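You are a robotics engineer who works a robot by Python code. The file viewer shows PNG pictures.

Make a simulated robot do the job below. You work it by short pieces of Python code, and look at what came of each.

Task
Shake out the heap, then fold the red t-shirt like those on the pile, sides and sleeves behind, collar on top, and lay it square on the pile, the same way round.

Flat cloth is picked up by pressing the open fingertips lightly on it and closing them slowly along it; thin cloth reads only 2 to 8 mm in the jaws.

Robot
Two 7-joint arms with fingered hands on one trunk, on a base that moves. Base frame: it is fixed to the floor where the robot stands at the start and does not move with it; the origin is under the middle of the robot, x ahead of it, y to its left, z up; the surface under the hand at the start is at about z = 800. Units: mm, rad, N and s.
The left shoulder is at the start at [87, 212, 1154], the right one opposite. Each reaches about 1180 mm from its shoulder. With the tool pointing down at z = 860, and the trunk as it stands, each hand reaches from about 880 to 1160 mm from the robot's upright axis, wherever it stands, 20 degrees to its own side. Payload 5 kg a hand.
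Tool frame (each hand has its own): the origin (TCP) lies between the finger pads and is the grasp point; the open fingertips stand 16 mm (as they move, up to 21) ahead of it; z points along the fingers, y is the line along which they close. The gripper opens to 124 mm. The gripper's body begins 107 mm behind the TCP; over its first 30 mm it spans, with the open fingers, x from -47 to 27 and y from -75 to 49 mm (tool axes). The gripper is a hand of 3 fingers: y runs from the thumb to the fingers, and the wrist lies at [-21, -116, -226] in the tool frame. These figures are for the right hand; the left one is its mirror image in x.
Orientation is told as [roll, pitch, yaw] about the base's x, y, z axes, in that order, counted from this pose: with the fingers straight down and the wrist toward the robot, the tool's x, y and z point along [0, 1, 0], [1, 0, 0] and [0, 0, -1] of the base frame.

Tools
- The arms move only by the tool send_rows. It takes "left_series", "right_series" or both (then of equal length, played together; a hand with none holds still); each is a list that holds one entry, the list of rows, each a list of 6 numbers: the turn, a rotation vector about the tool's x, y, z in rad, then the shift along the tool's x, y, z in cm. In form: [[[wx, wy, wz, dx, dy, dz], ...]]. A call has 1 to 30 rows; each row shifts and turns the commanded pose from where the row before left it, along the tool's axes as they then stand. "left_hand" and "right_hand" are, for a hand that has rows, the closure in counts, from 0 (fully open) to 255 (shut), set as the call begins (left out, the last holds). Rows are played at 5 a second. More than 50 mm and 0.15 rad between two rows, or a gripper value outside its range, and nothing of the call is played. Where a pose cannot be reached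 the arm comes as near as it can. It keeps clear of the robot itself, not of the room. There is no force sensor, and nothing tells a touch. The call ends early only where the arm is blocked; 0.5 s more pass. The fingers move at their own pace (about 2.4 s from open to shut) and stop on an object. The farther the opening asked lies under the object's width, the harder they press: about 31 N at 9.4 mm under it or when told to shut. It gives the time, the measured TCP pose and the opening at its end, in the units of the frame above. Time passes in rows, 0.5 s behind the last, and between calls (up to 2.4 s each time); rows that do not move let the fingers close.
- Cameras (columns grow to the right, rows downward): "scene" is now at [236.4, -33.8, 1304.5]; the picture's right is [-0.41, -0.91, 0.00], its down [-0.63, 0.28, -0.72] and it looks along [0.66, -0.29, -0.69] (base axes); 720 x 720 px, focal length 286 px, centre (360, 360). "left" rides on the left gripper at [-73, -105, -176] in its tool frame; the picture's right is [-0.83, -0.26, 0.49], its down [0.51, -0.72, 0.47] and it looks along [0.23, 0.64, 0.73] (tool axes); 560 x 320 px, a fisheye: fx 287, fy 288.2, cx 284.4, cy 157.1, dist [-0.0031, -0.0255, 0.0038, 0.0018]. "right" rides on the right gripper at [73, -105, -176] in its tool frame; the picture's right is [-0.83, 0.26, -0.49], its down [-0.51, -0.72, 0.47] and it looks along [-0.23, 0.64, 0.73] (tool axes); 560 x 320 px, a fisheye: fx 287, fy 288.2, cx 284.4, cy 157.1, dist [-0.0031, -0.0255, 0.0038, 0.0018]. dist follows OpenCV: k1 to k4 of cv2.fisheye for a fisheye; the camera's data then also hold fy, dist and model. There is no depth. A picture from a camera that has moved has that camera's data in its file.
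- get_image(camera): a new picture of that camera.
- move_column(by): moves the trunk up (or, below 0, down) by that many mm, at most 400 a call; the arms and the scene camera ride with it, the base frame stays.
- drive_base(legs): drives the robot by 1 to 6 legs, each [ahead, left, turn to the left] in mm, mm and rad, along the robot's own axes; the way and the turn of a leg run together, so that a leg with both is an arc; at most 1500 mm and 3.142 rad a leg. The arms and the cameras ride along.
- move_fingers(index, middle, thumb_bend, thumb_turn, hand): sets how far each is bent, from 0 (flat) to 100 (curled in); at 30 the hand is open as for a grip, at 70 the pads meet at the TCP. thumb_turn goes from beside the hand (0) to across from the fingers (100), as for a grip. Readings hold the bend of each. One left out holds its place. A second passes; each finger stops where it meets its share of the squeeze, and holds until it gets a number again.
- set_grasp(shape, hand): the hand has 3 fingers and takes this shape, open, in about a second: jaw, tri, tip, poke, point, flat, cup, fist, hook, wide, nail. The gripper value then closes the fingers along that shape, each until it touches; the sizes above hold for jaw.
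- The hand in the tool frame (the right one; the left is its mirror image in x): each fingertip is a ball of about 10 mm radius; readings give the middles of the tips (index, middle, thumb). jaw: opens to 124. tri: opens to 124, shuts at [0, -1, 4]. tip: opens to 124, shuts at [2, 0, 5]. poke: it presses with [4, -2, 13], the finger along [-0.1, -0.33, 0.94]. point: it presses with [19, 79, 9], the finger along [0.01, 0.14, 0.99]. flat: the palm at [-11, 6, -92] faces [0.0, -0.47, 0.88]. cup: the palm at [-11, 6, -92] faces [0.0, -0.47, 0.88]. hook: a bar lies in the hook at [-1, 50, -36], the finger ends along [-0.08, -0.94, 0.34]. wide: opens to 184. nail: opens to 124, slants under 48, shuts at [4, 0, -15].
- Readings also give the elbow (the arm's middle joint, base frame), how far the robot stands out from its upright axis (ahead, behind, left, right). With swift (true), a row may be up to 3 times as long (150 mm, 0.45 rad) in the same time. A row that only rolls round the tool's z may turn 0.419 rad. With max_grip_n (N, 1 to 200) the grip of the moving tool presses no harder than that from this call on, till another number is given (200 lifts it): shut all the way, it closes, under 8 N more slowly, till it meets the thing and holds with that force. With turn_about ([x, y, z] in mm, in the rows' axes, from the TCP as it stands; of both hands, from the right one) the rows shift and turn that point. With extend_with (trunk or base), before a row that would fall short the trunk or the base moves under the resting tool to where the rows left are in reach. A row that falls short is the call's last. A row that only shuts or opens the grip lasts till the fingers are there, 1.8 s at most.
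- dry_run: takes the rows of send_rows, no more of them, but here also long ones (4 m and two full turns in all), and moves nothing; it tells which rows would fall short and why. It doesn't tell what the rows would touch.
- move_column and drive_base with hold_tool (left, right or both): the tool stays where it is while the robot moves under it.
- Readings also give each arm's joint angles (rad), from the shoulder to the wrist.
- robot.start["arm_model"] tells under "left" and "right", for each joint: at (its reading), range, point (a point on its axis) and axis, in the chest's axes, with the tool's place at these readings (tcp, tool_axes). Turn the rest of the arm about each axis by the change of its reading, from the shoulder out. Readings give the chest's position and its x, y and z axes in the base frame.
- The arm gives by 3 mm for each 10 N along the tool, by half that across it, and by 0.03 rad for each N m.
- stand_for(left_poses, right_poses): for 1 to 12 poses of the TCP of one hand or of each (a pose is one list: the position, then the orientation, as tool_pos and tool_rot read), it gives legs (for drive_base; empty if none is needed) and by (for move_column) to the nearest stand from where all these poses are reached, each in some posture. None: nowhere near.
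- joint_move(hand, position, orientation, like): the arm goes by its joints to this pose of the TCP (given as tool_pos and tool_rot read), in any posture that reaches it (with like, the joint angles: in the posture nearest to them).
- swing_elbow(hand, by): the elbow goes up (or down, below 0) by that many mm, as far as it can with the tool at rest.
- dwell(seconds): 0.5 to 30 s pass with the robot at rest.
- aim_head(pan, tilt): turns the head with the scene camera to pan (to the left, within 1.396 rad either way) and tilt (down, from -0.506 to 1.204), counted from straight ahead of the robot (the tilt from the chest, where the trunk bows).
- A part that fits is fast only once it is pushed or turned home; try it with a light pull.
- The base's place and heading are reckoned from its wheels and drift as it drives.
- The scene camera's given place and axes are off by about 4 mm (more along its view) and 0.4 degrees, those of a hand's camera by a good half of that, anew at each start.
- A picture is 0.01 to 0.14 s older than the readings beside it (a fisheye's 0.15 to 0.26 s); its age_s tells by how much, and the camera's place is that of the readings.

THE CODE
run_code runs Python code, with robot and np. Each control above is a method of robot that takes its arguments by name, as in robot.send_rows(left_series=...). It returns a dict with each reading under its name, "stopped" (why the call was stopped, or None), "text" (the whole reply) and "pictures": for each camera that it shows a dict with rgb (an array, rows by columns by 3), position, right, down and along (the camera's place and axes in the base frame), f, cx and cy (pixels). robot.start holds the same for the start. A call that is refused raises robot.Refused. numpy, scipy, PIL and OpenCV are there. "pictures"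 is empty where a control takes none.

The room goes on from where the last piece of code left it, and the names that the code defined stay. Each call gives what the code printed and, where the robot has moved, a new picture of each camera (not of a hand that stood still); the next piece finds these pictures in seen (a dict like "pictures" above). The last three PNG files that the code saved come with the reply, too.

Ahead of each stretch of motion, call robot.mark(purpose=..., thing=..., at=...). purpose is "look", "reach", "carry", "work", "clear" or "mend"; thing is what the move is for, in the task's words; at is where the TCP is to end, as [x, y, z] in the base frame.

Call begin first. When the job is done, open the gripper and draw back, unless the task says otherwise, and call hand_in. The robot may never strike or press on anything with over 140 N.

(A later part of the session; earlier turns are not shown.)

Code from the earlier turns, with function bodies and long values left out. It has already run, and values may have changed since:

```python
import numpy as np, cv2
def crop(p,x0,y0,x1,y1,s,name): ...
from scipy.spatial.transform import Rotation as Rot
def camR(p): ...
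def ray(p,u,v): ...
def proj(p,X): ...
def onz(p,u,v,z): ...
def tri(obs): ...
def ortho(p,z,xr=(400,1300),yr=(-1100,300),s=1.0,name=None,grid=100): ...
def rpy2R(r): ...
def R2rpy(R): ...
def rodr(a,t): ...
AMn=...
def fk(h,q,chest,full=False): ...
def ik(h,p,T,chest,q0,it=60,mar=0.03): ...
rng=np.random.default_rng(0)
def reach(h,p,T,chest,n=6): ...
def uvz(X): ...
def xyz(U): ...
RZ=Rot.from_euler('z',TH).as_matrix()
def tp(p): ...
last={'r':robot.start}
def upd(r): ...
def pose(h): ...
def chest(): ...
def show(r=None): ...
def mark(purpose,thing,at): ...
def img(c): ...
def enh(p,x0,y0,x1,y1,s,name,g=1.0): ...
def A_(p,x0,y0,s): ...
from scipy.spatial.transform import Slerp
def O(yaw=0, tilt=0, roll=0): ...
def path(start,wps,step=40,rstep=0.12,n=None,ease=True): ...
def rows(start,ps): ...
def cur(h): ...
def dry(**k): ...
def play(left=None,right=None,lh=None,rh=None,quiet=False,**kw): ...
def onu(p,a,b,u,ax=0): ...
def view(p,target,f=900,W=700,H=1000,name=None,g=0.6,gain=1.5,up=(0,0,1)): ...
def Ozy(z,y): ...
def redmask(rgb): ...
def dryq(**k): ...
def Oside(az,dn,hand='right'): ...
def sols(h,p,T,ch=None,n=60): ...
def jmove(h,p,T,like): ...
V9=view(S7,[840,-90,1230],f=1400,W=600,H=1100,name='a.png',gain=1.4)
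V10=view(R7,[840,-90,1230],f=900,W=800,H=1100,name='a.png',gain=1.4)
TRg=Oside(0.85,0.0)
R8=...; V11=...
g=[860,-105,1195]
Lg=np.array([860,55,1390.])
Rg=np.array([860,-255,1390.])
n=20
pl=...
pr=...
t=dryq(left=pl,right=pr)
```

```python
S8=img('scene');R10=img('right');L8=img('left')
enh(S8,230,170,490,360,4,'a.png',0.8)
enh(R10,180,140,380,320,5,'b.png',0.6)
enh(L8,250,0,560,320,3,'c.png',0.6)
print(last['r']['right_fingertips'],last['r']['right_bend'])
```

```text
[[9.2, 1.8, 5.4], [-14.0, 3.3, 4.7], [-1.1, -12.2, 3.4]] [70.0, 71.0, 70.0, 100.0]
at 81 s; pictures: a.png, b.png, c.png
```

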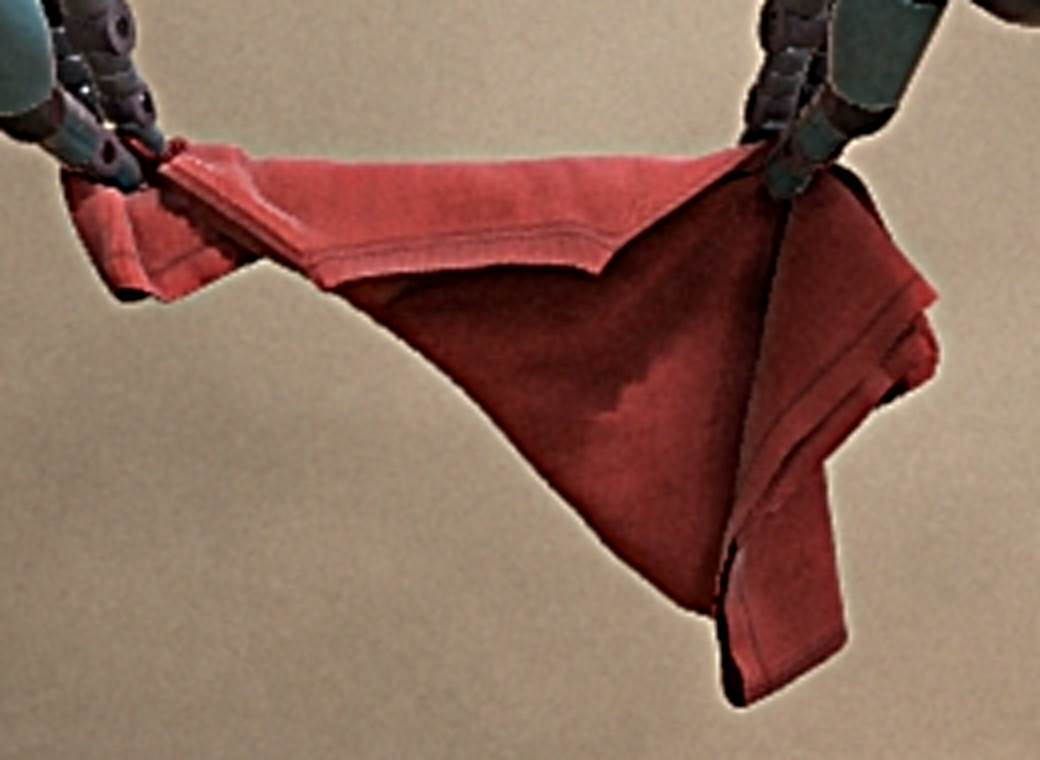

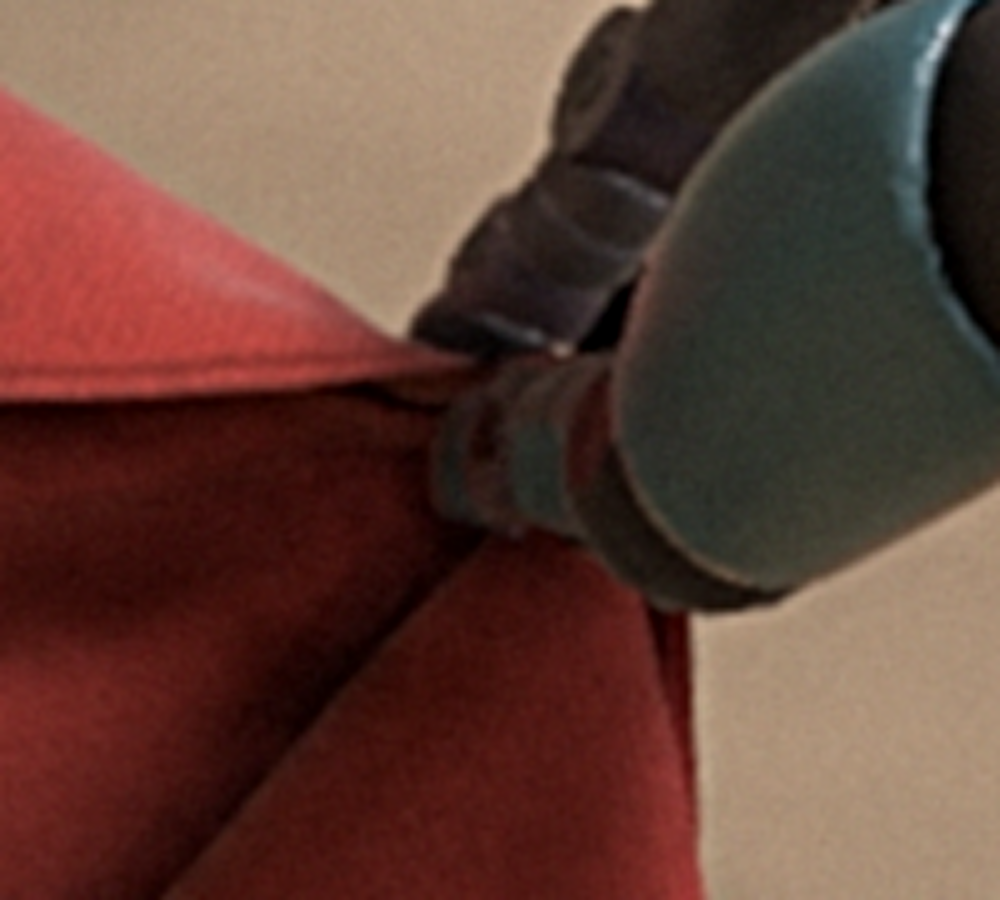

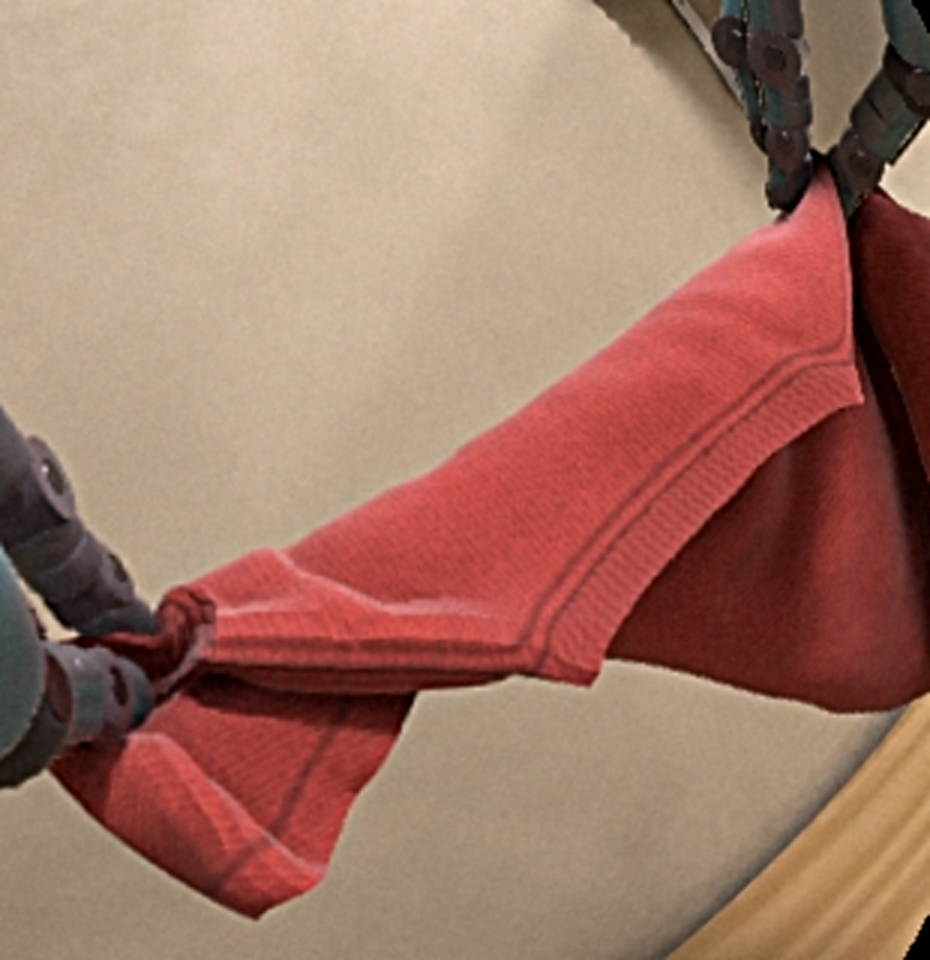

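```python
p,T=cur('right');g=p+[0,-22,0]
mark('mend','red t-shirt',g)
play(right=path(cur('right'),[(g,T)],n=5),max_grip_n=3)
S8=img('scene');enh(S8,230,170,490,460,3.5,'a.png',0.8)
print(last['r']['right_fingertips'],last['r']['right_bend'],last['r']['left_fingertips'])
```

```text
t 82.7 stopped None base [-9.7, -122.9, -0.25] trunk [-346.0, 217.0]
left [ 859.6   53.7 1389.5] [-0.005 -0.908 -0.244] w 0.0 elbow [ 457.  418. 1140.] q [2.026, 0.817, -0.744, 1.911, 0.702, -1.098, 0.721]
right [ 860.4 -276.9 1390.5] [-0.002 -0.899  0.251] w 0.0 elbow [ 406. -694. 1251.] q [2.419, 0.911, -1.281, 1.897, 0.735, -0.915, 1.012]
[[9.4, 4.0, 5.1], [-16.0, 3.9, 4.7], [-1.2, -12.6, 4.4]] [70.0, 71.0, 70.0, 100.0] [[-8.3, 5.6, 5.9], [17.8, 0.0, 3.1], [0.2, -12.9, 3.9]]
at 83 s; pictures: scene, right, a.png
```

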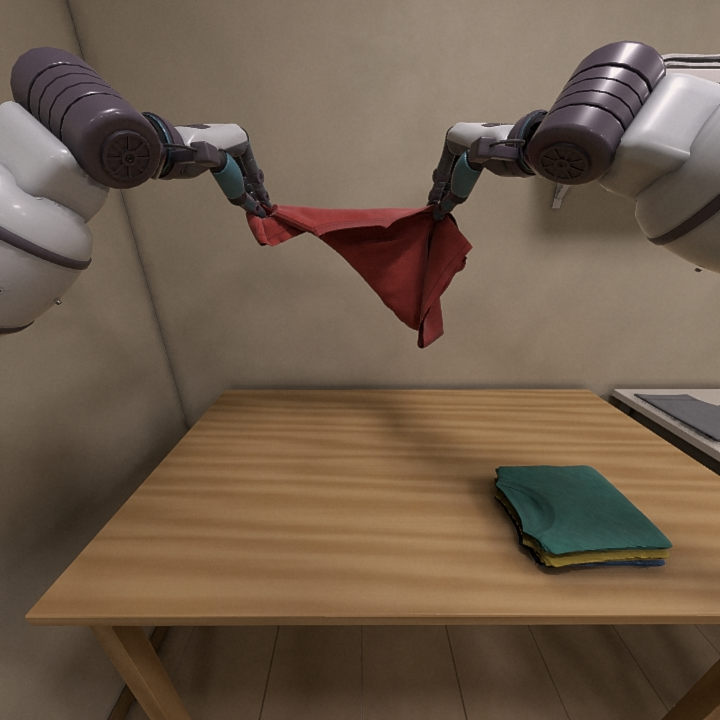

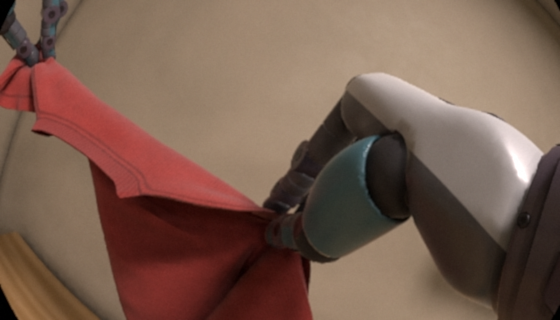

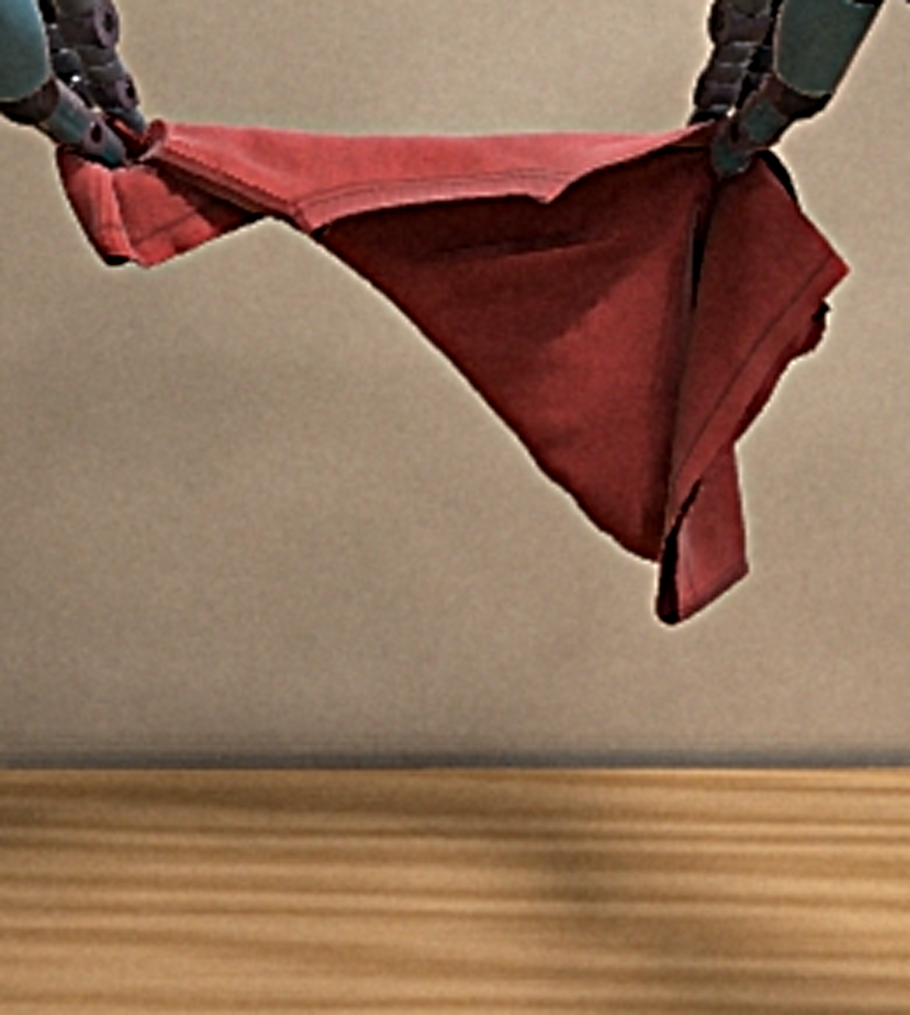

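```python
def shake(dzs,dv=(0,0),du=None):
    out={}
    for h,d in zip(('left','right'),dv):
        p,T=cur(h);ps=[]
        for i,dz in enumerate(dzs):
            ps.append((p+[0 if du is None else du[i],d,dz],T))
        out[h]=ps
    return out
s=shake([40,80,80,-50,-50,80,80,-50,-50,0],dv=(0,22))
mark('work','red t-shirt',s['right'][-1][0])
play(left=s['left'],right=s['right'],swift=True)
```

```text
t 86.2 stopped None base [-9.7, -122.9, -0.25] trunk [-346.0, 217.0]
left [ 859.1   54.9 1389.9] [-0.004 -0.902 -0.244] w 0.0 elbow [ 454.  421. 1143.] q [2.037, 0.826, -0.756, 1.911, 0.71, -1.096, 0.726]
right [ 859.9 -254.6 1390.4] [-0.003 -0.899  0.253] w 0.0 elbow [ 415. -683. 1259.] q [2.436, 0.878, -1.3, 1.901, 0.71, -0.941, 1.049]
at 86 s; pictures: scene, right
```

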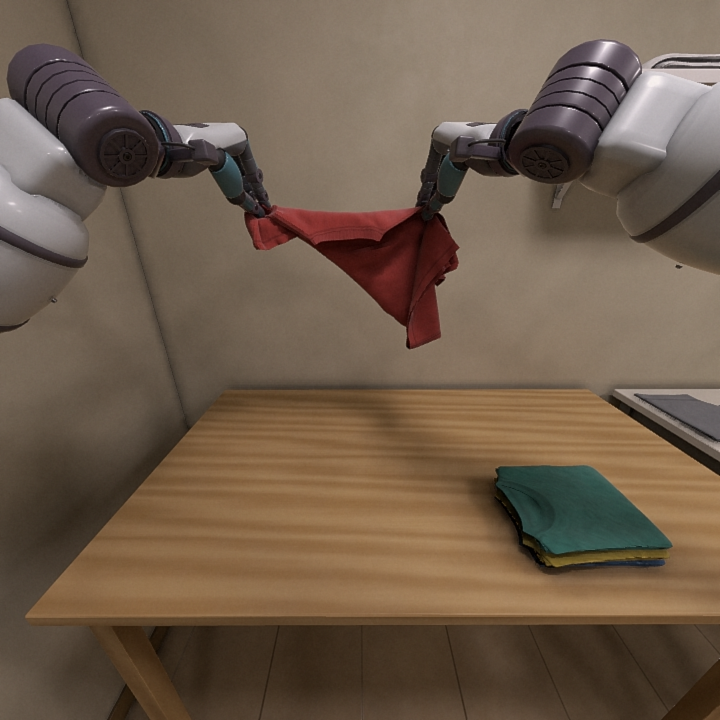

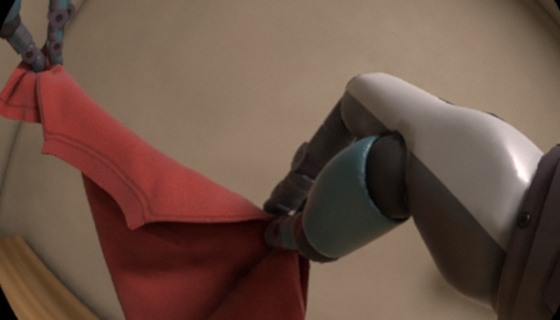

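```python
Lp=cur('left')[0];p0,T0=cur('right')
T1=Oside(1.15,0.15);g=Lp+[35,-75,-280]
sl=Slerp([0,1],Rot.from_matrix([T0,T1]))
def arcpts(c,a,b,ss):
    a=a-c;b=b-c;ra,rb=np.linalg.norm(a),np.linalg.norm(b)
    rv=np.cross(a,b);ang=np.arctan2(np.linalg.norm(rv),a@b);rv=rv/np.linalg.norm(rv)*ang
    return [c+Rot.from_rotvec(rv*s).apply(a)/ra*(ra+(rb-ra)*min(1,s*3)) for s in ss]
ss=np.arange(1,15)/14;ss=ss-0.3*np.sin(2*np.pi*ss)/(2*np.pi)
pr=list(zip(arcpts(Lp,p0,g,ss),sl(ss).as_matrix()))
t=dryq(right=pr);print(t)
if 'every row' in t:
    mark('mend','red t-shirt shoulder',g)
    play(right=pr)
```

```text
every row is in reach
t 91.8 stopped None base [-9.7, -122.9, -0.25] trunk [-346.0, 217.0]
left [ 858.5   55.  1390.1] [-0.003 -0.902 -0.246] w 0.0 elbow [ 454.  421. 1144.] q [2.037, 0.826, -0.756, 1.911, 0.71, -1.096, 0.726]
right [ 895.1  -19.3 1110.1] [ 1.421  0.002 -0.422] w 0.0 elbow [ 494. -539.  965.] q [1.651, 0.496, -1.004, 1.843, 0.251, -0.815, 2.347]
at 92 s; pictures: scene, right
```

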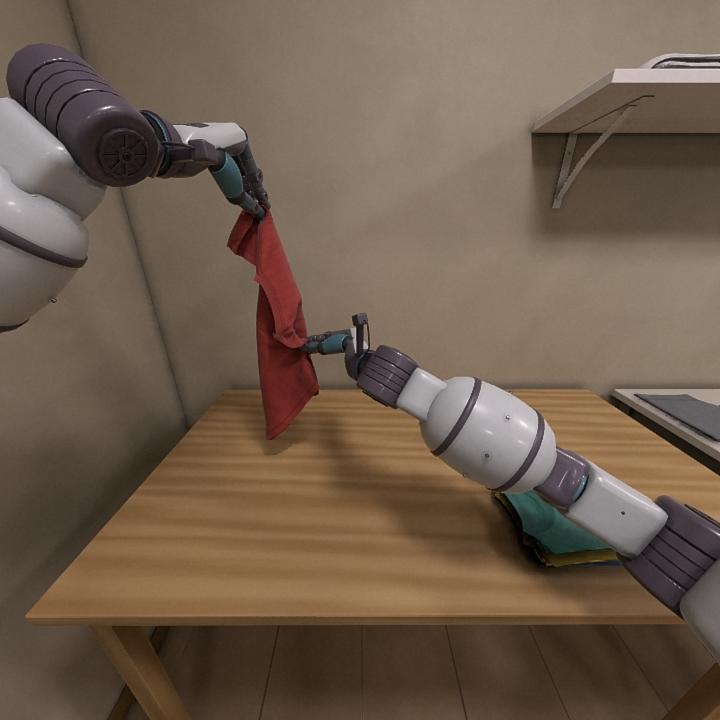

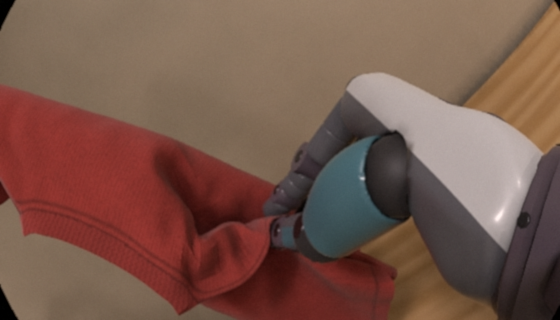

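```python
S9=img('scene');R11=img('right')
view(S9,g+[0,30,80],f=1600,W=700,H=1100,name='a.png',gain=1.4);
view(R11,g+[0,10,30],f=800,W=800,H=900,name='b.png',gain=1.5);
```

```text
at 94 s; pictures: a.png, b.png
```

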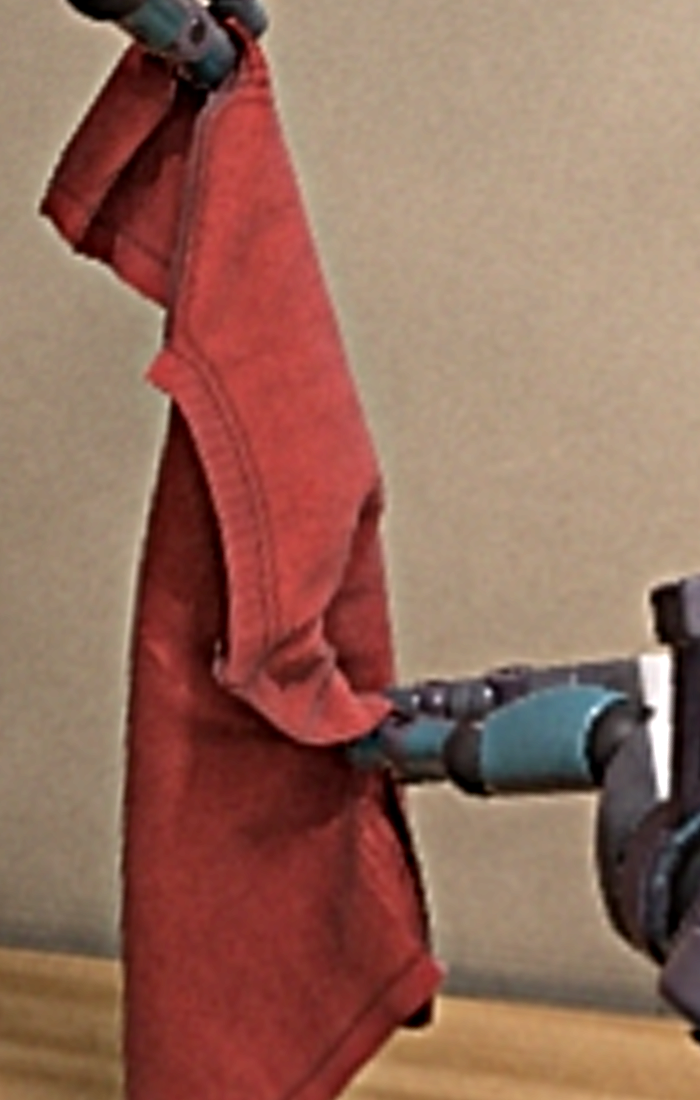

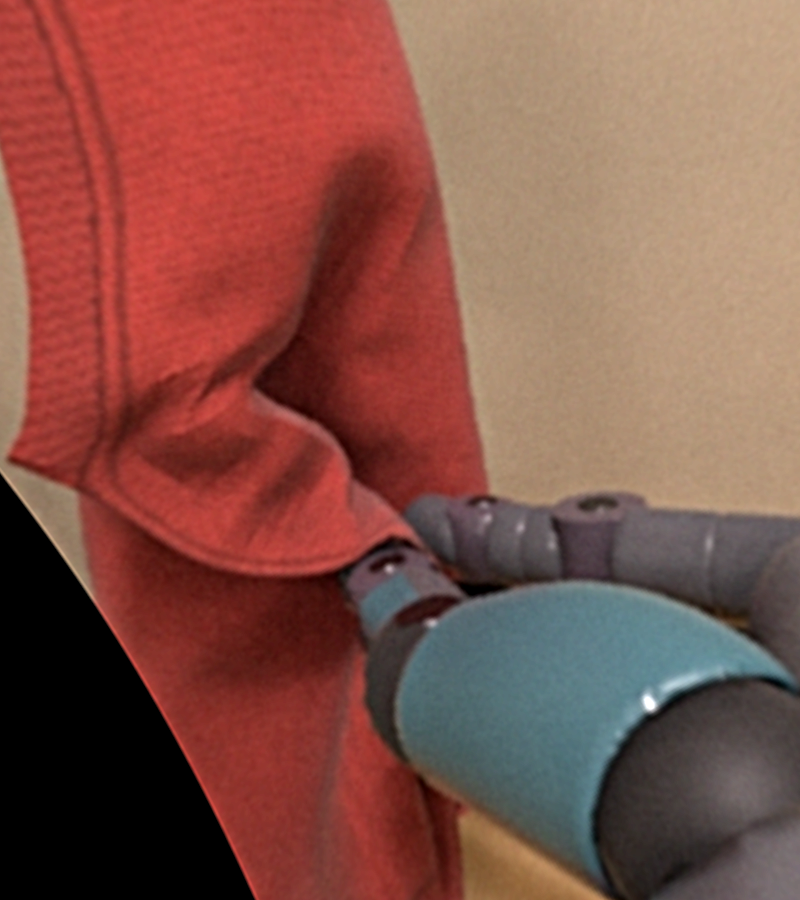

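```python
mark('mend','red t-shirt shoulder',g)
play(right=[cur('right')]*2,rh=228,max_grip_n=200)
S9=img('scene');R11=img('right')
view(S9,g+[0,30,80],f=1600,W=700,H=1100,name='a.png',gain=1.4);
view(R11,g+[0,10,30],f=800,W=800,H=900,name='b.png',gain=1.5);
```

```text
t 95.4 stopped None base [-9.7, -122.9, -0.25] trunk [-346.0, 217.0]
left [ 858.5   55.  1390.2] [-0.003 -0.902 -0.246] w 0.0 elbow [ 454.  421. 1144.] q [2.037, 0.826, -0.756, 1.911, 0.71, -1.096, 0.726]
right [ 895.3  -19.8 1110. ] [ 1.421  0.002 -0.422] w 12.2 elbow [ 494. -539.  965.] q [1.651, 0.497, -1.004, 1.845, 0.251, -0.815, 2.347]
at 95 s; pictures: scene, right, a.png, b.png
```

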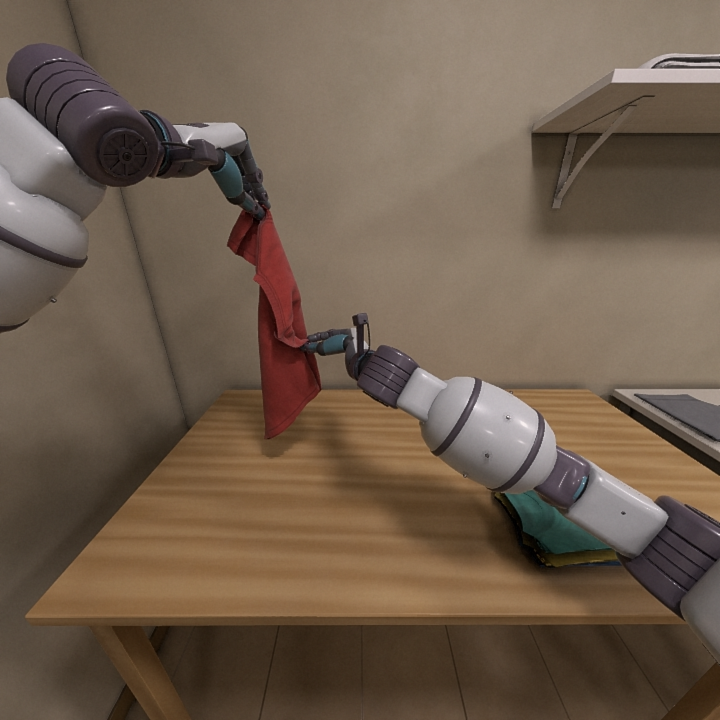

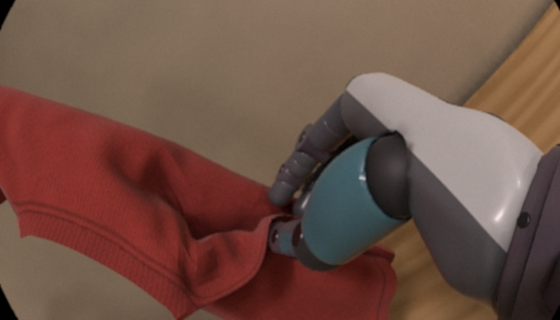

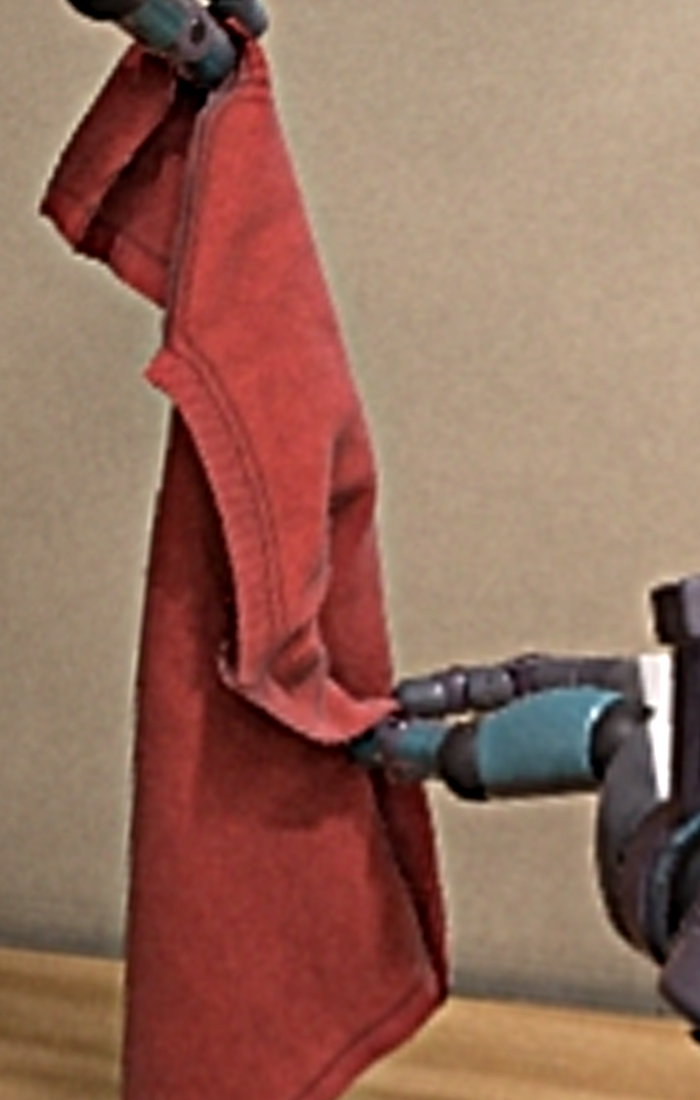

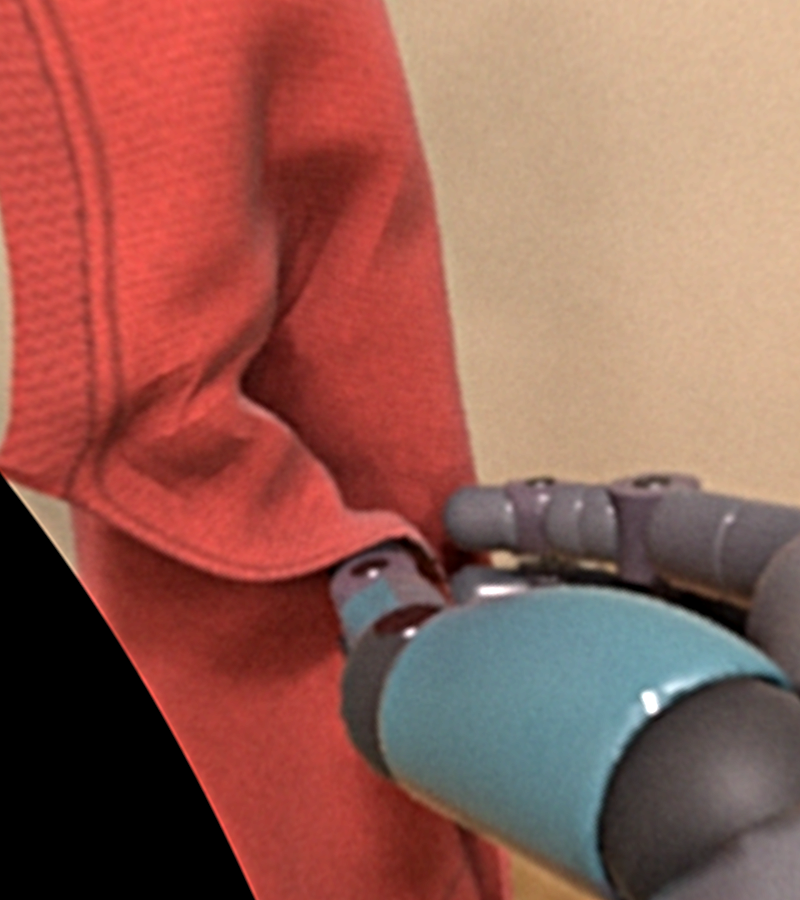

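```python
S9=img('scene');R11=img('right')
view(S9,g+[0,10,-20],f=3200,W=800,H=900,name='a.png',gain=1.7);
view(R11,g+[0,10,-10],f=1300,W=800,H=900,name='b.png',gain=1.6);
```

```text
at 98 s; pictures: a.png, b.png
```

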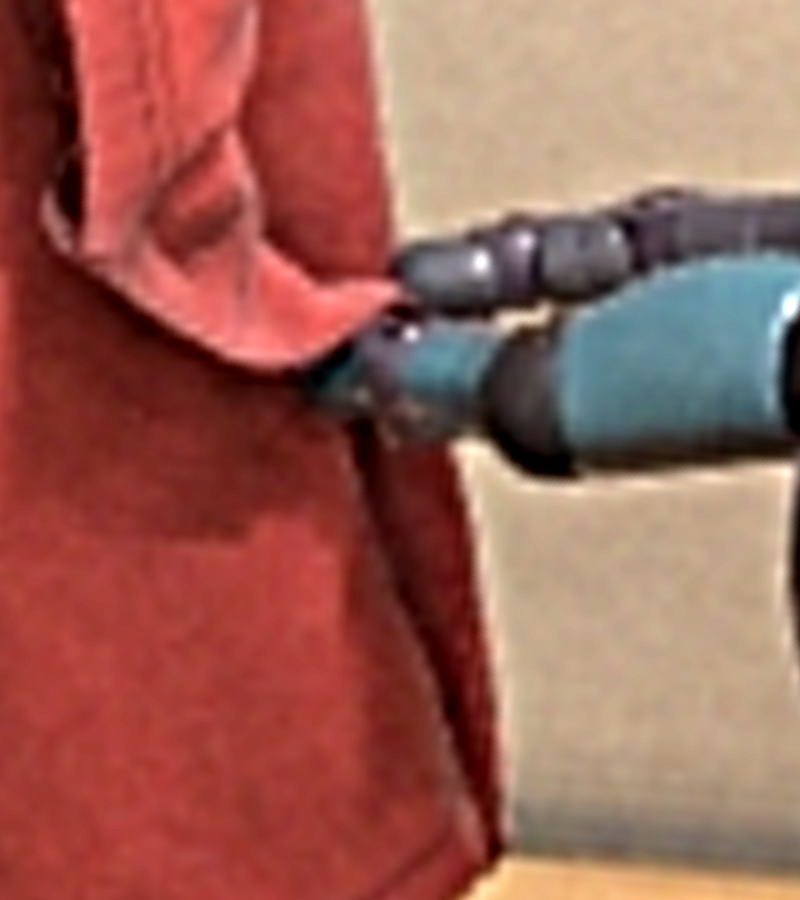

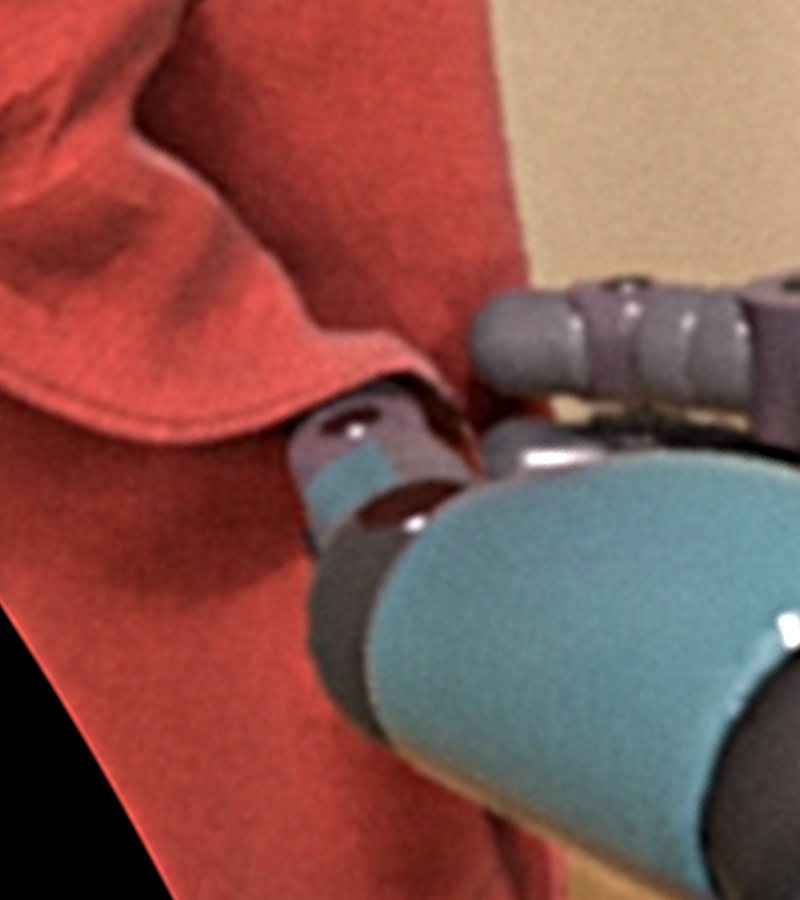

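```python
p,T=cur('right');g=p+[-14,-28,10]
mark('mend','red t-shirt shoulder',g)
play(right=path(cur('right'),[(g,T)],n=5))
S9=img('scene');R11=img('right')
view(S9,g+[0,10,-20],f=2400,W=800,H=900,name='a.png',gain=1.7);
view(R11,g+[0,10,-10],f=1000,W=800,H=900,name='b.png',gain=1.6);
```

```text
t 99.3 stopped None base [-9.8, -122.9, -0.25] trunk [-346.0, 217.0]
left [ 857.9   54.9 1390. ] [-0.002 -0.902 -0.246] w 0.0 elbow [ 454.  421. 1144.] q [2.037, 0.827, -0.756, 1.911, 0.71, -1.094, 0.726]
right [ 880.7  -47.5 1120. ] [ 1.421e+00  1.000e-03 -4.240e-01] w 12.2 elbow [ 481. -567.  972.] q [1.649, 0.562, -0.991, 1.904, 0.288, -0.82, 2.347]
at 99 s; pictures: scene, right, a.png, b.png
```

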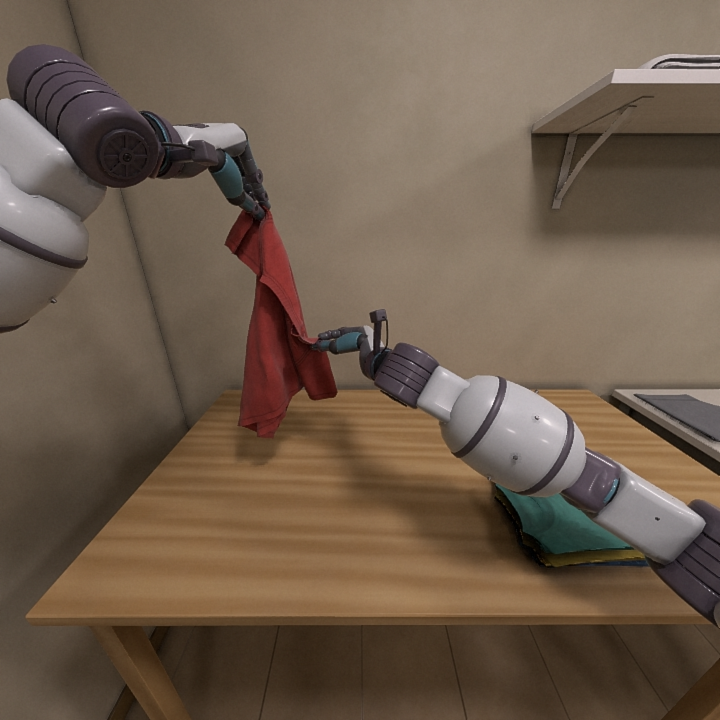

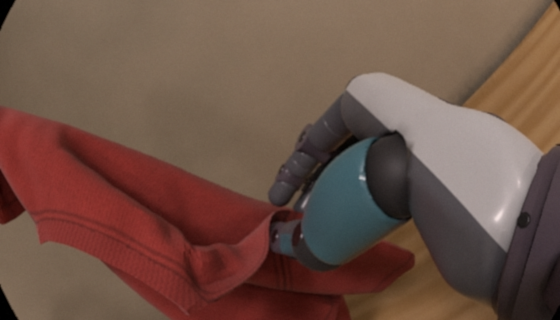

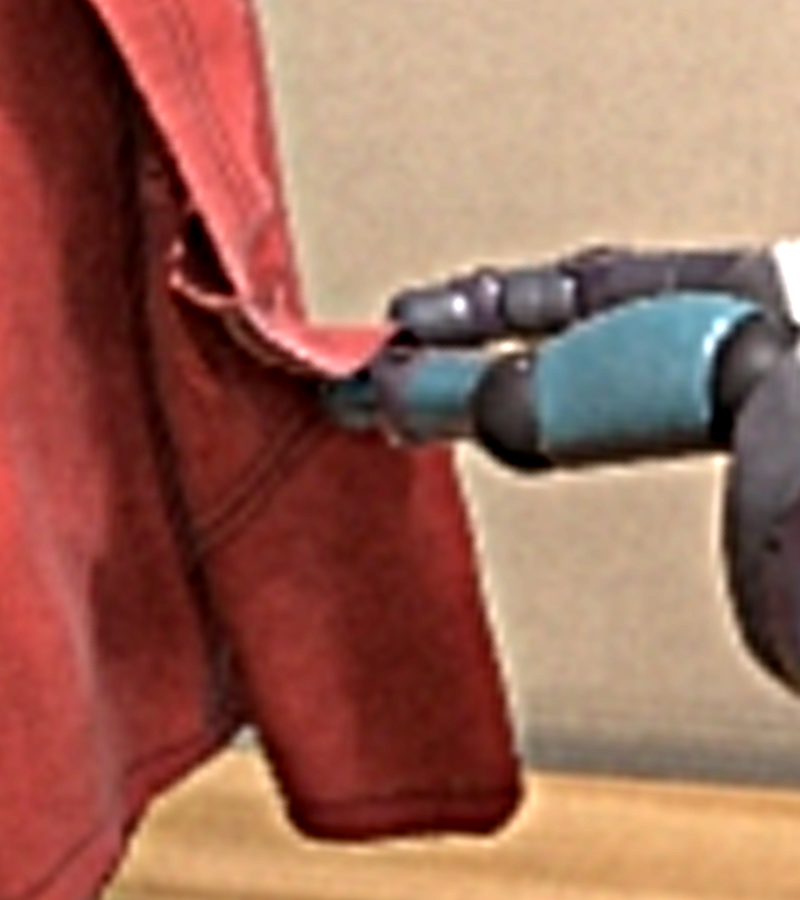

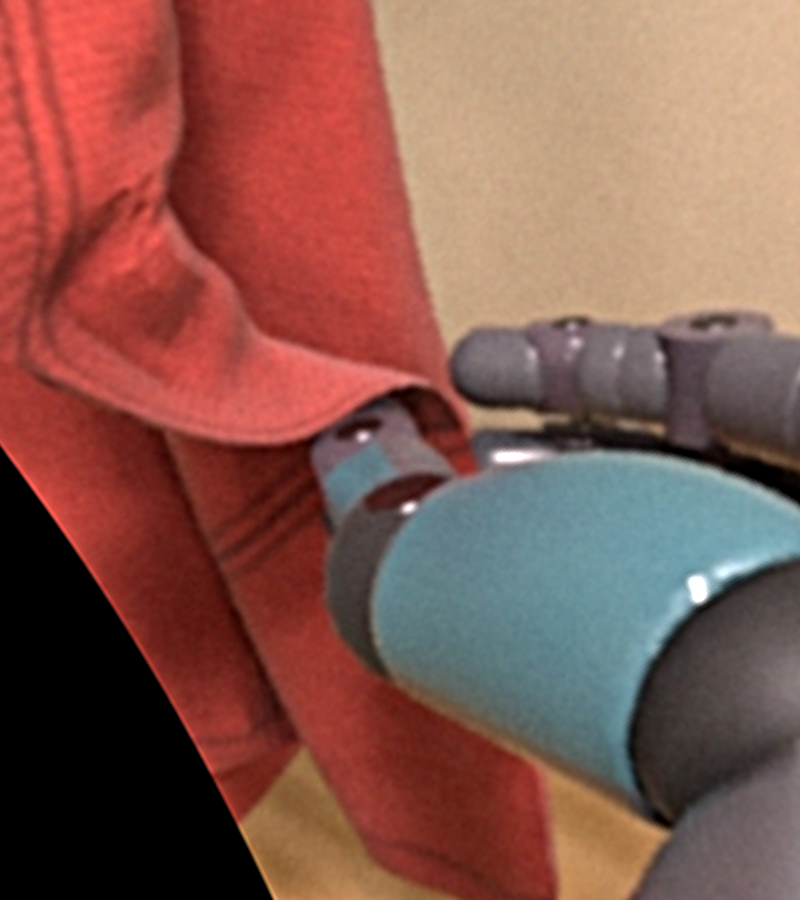

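```python
Rg=np.array([860,-262,1390.])
mark('work','red t-shirt',Rg)
play(right=[cur('right')]*2,rh=255,quiet=True)
Lp=cur('left')[0];p0,T0=cur('right');T1=O(0.25,0.9)
sl=Slerp([0,1],Rot.from_matrix([T0,T1]))
ss=np.arange(1,14)/13;ss=ss-0.3*np.sin(2*np.pi*ss)/(2*np.pi)
pr=list(zip(arcpts(Lp,p0,Rg,ss),sl(ss).as_matrix()))
t=dryq(right=pr);print(t)
if 'every row' in t: play(right=pr)
```

```text
every row is in reach
t 103.8 stopped None base [-9.7, -123.0, -0.25] trunk [-346.0, 217.0]
left [ 858.6   54.3 1390. ] [-0.002 -0.902 -0.246] w 0.0 elbow [ 454.  421. 1144.] q [2.035, 0.827, -0.756, 1.913, 0.71, -1.094, 0.726]
right [ 860.8 -261.8 1390.1] [-0.003 -0.897  0.255] w 0.0 elbow [ 413. -687. 1257.] q [2.429, 0.888, -1.295, 1.899, 0.719, -0.927, 1.037]
at 104 s; pictures: scene, right
```

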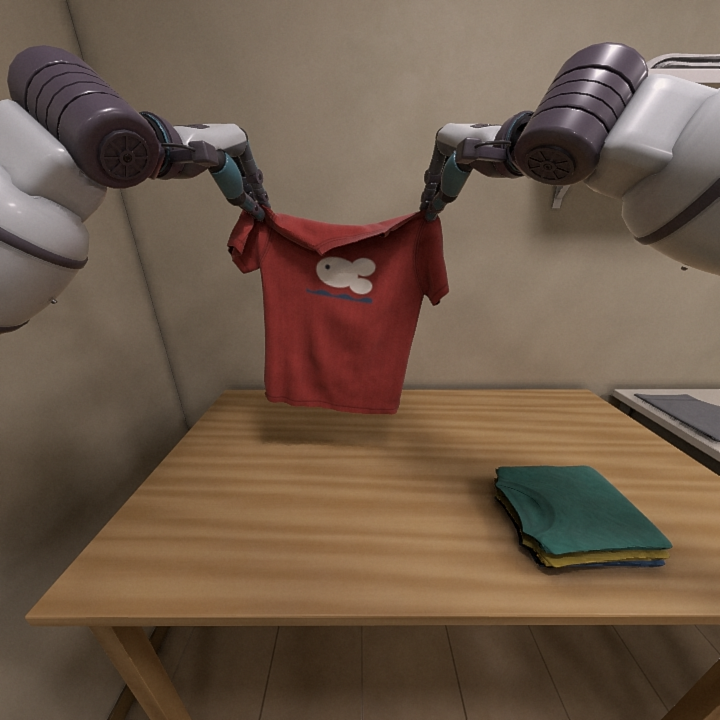

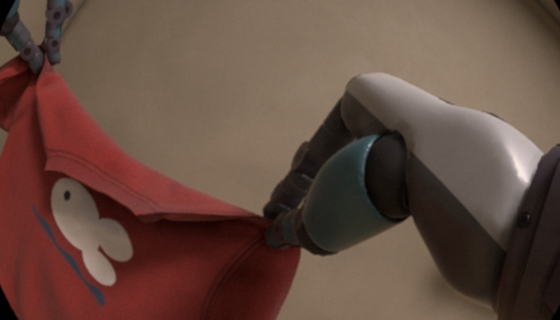

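```python
S10=img('scene');L9=img('left');R12=img('right')
enh(S10,210,190,470,430,4,'a.png',0.6)
for uv in [(266,401),(397,413),(262,270),(424,293),(441,217),(449,288),(436,305),(320,254),(388,234)]: print(uv,onu(S10,*uv,868).round())
for h in ['left','right']:
    m=AMn[h];print(np.linalg.norm(m['pt'][3]-m['pt'][1]),np.linalg.norm(m['pt'][5]-m['pt'][3]))
    for q4 in [0.06,0.3,0.6,2.3,2.48]:
        q=m['at'].copy();q[3]=q4;p,T,pts,_=fk(h,q,chest(),True);print(q4,np.linalg.norm(pts[5]-pts[1]).round(),pts[1].round())
    break
print(chest())
```

```text
(266, 401) [868.  96. 980.]
(397, 413) [ 868. -220.  944.]
(262, 270) [ 868.   66. 1281.]
(424, 293) [ 868. -261. 1235.]
(441, 217) [ 868. -281. 1376.]
(449, 288) [ 868. -312. 1245.]
(436, 305) [ 868. -289. 1210.]
(320, 254) [ 868.  -51. 1311.]
(388, 234) [ 868. -183. 1347.]
479.74768368382973 443.04688239508016
0.06 922.0 [ 108.   89. 1154.]
0.3 920.0 [ 108.   89. 1154.]
0.6 900.0 [ 108.   89. 1154.]
2.3 443.0 [ 108.   89. 1154.]
2.48 368.0 [ 108.   89. 1154.]
(array([  89.11604246, -122.59376402, 1165.        ]), array([[ 8.41319726e-01, -7.96480602e-03, -5.40500000e-01],
       [ 9.67710451e-03,  9.99928799e-01,  3.00000000e-04],
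       [ 5.40463237e-01, -5.47625914e-03,  8.41300000e-01]]))
at 106 s; pictures: a.png
```

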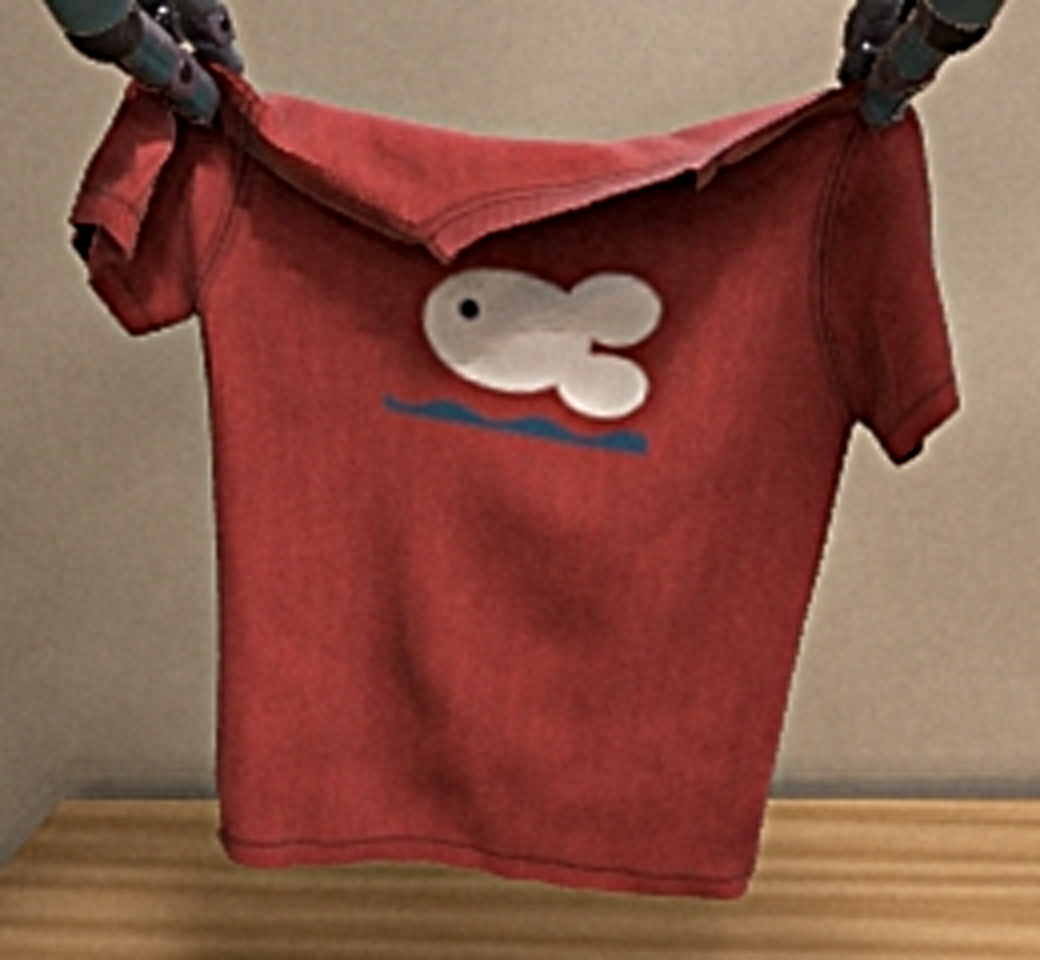

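```python
def P6(p,T): return [float(x) for x in np.r_[RZ@np.array(p,float),R2rpy(RZ@T)]]
vc=-90
def sf(Ls,Rs):
    r=robot.stand_for(left_poses=[P6(*x) for x in Ls],right_poses=[P6(*x) for x in Rs]);return r['text'][:300]
print(sf([([564,vc+165,825],O(-0.3,0.7)),([1020,vc+165,1240],O(-0.25,0.9))],[([526,vc-165,825],O(0.3,0.7)),([1020,vc-165,1270],O(0.25,0.9))]))
def ch_at(du=0,dv=0,dz=0,dth=0):
    c,A=chest();b=uvz(np.r_[last['r']['robot x, y, heading'][:2],0]);Rz=Rot.from_euler('z',dth).as_matrix()
    return b+Rz@(c-b)+[du,dv,dz],A@Rz.T
def good(h,p,T,ch,n=14):
    out=[]
    for i in range(n):
        q0=np.array([rng.uniform(1.3,2.9),rng.uniform(0.2,1.4),rng.uniform(-2.2,-0.5),rng.uniform(0.8,2.2),rng.uniform(-0.5,2.2),-1.0,rng.uniform(-1.5,2.5)])
        q,e,pts=ik(h,np.array(p,float),T,ch,q0,mar=0.05)
        if e<3e-3 and q[5]<0 and q[1]<1.57 and q[0]>0.5: out.append((q,pts[3]))
    return out
tests={'Rend':('right',[526,vc-165,825],O(0.3,0.7)),'Lend':('left',[564,vc+165,825],O(-0.3,0.7)),
 'Lhem B':('left',[945,vc-150,815],O(-1.2,0)),'Lhem B2':('left',[945,vc-20,830],O(-1.2,0.4)),'Rcuff B':('right',[640,vc-240,815],O(1.3,0)),'Rcuff B2':('right',[640,vc+60,840],O(1.3,-0.4)),
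 'Rhem A':('right',[945,vc+150,815],O(1.2,0)),'Rhem A2':('right',[945,vc+20,830],O(1.2,0.4)),'Lcuff A':('left',[640,vc+240,815],O(-1.3,0)),'Lcuff A2':('left',[640,vc-60,840],O(-1.3,-0.4)),
 'Rhalf':('right',[945,vc-60,815],O(0.4,0)),'Rhalf2':('right',[510,vc-60,840],O(0.4,0.5)),'Rgrip':('right',[510,vc-70,812],O(0.4,1.0))}
for du,dz in [(0,0),(0,150),(-60,0),(-60,100),(-60,170),(-120,60)]:
    ch=ch_at(du,0,dz);print(du,dz,{k:len(good(*v,ch)) for k,v in tests.items()})
```

```text
legs: []
by: 100.0
0 0 {'Rend': 0, 'Lend': 0, 'Lhem B': 12, 'Lhem B2': 11, 'Rcuff B': 13, 'Rcuff B2': 14, 'Rhem A': 10, 'Rhem A2': 11, 'Lcuff A': 14, 'Lcuff A2': 14, 'Rhalf': 14, 'Rhalf2': 0, 'Rgrip': 0}
0 150 {'Rend': 11, 'Lend': 12, 'Lhem B': 12, 'Lhem B2': 7, 'Rcuff B': 11, 'Rcuff B2': 12, 'Rhem A': 13, 'Rhem A2': 9, 'Lcuff A': 14, 'Lcuff A2': 12, 'Rhalf': 14, 'Rhalf2': 13, 'Rgrip': 9}
-60 0 {'Rend': 0, 'Lend': 14, 'Lhem B': 11, 'Lhem B2': 11, 'Rcuff B': 12, 'Rcuff B2': 10, 'Rhem A': 0, 'Rhem A2': 11, 'Lcuff A': 14, 'Lcuff A2': 14, 'Rhalf': 14, 'Rhalf2': 0, 'Rgrip': 13}
-60 100 {'Rend': 12, 'Lend': 12, 'Lhem B': 0, 'Lhem B2': 12, 'Rcuff B': 13, 'Rcuff B2': 12, 'Rhem A': 0, 'Rhem A2': 8, 'Lcuff A': 10, 'Lcuff A2': 13, 'Rhalf': 14, 'Rhalf2': 14, 'Rgrip': 12}
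-60 170 {'Rend': 9, 'Lend': 11, 'Lhem B': 0, 'Lhem B2': 9, 'Rcuff B': 13, 'Rcuff B2': 14, 'Rhem A': 0, 'Rhem A2': 11, 'Lcuff A': 12, 'Lcuff A2': 14, 'Rhalf': 14, 'Rhalf2': 13, 'Rgrip': 8}
-120 60 {'Rend': 11, 'Lend': 13, 'Lhem B': 0, 'Lhem B2': 0, 'Rcuff B': 12, 'Rcuff B2': 14, 'Rhem A': 0, 'Rhem A2': 0, 'Lcuff A': 14, 'Lcuff A2': 13, 'Rhalf': 14, 'Rhalf2': 14, 'Rgrip': 11}
at 109 s; pictures: scene
```

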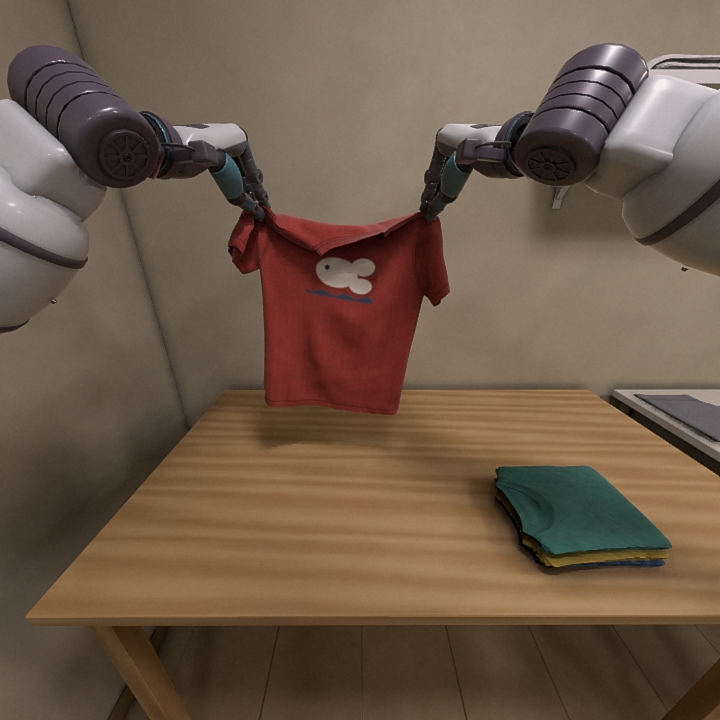

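```python
mark('work','red t-shirt',cur('right')[0])
r=upd(robot.move_column(by=140,hold_tool='both'));show()
print(last['r']['chest position'],last['r']['chest axes'])
Lp=np.array([900,vc+165,1365.]);Rp=np.array([900,vc-165,1400.])
TLh,TRh=O(-0.25,0.9),O(0.25,0.9)
seq=[(0,40),(10,70),(10,70),(-10,-50),(-10,-50),(20,70),(20,70),(0,-50),(0,-50),(20,0)]
pl=[(Lp+[a,0,b],TLh) for a,b in seq];pr=[(Rp+[a,0,b],TRh) for a,b in seq]
pl=path(cur('left'),[(Lp,TLh)],n=2)+pl;pr=path(cur('right'),[(Rp,TRh)],n=2)+pr
t=dryq(left=pl,right=pr);print(t)
if 'every row' in t:
    mark('work','red t-shirt',pr[-1][0])
    play(left=pl,right=pr,swift=True)
```

```text
t 111.5 stopped None base [-9.7, -122.9, -0.25] trunk [-486.0, 77.0]
left [ 858.2   54.2 1389.5] [-0.002 -0.902 -0.246] w 0.0 elbow [ 391.  444. 1220.] q [1.634, 0.899, -0.838, 1.981, 0.497, -0.913, 0.873]
right [ 860.7 -261.5 1388.5] [-0.004 -0.897  0.257] w 0.0 elbow [ 379. -700. 1340.] q [2.072, 0.932, -1.408, 1.967, 0.41, -0.826, 1.253]
[26.8, -131.8, 1303.4] [[0.9019, -0.2239, -0.3693], [0.2409, 0.9705, 0.0], [0.3584, -0.089, 0.9293]]
every row is in reach
t 115.5 stopped None base [-9.7, -122.9, -0.25] trunk [-486.0, 77.0]
left [ 918.6   74.  1363.7] [-0.003 -0.902 -0.246] w 0.0 elbow [ 405.  424. 1195.] q [1.573, 0.838, -0.798, 1.824, 0.501, -0.799, 0.766]
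right [ 919.3 -255.5 1399.7] [-0.004 -0.897  0.257] w 0.0 elbow [ 410. -671. 1349.] q [2.086, 0.845, -1.426, 1.798, 0.433, -0.747, 1.211]
at 115 s; pictures: scene, right, left
```

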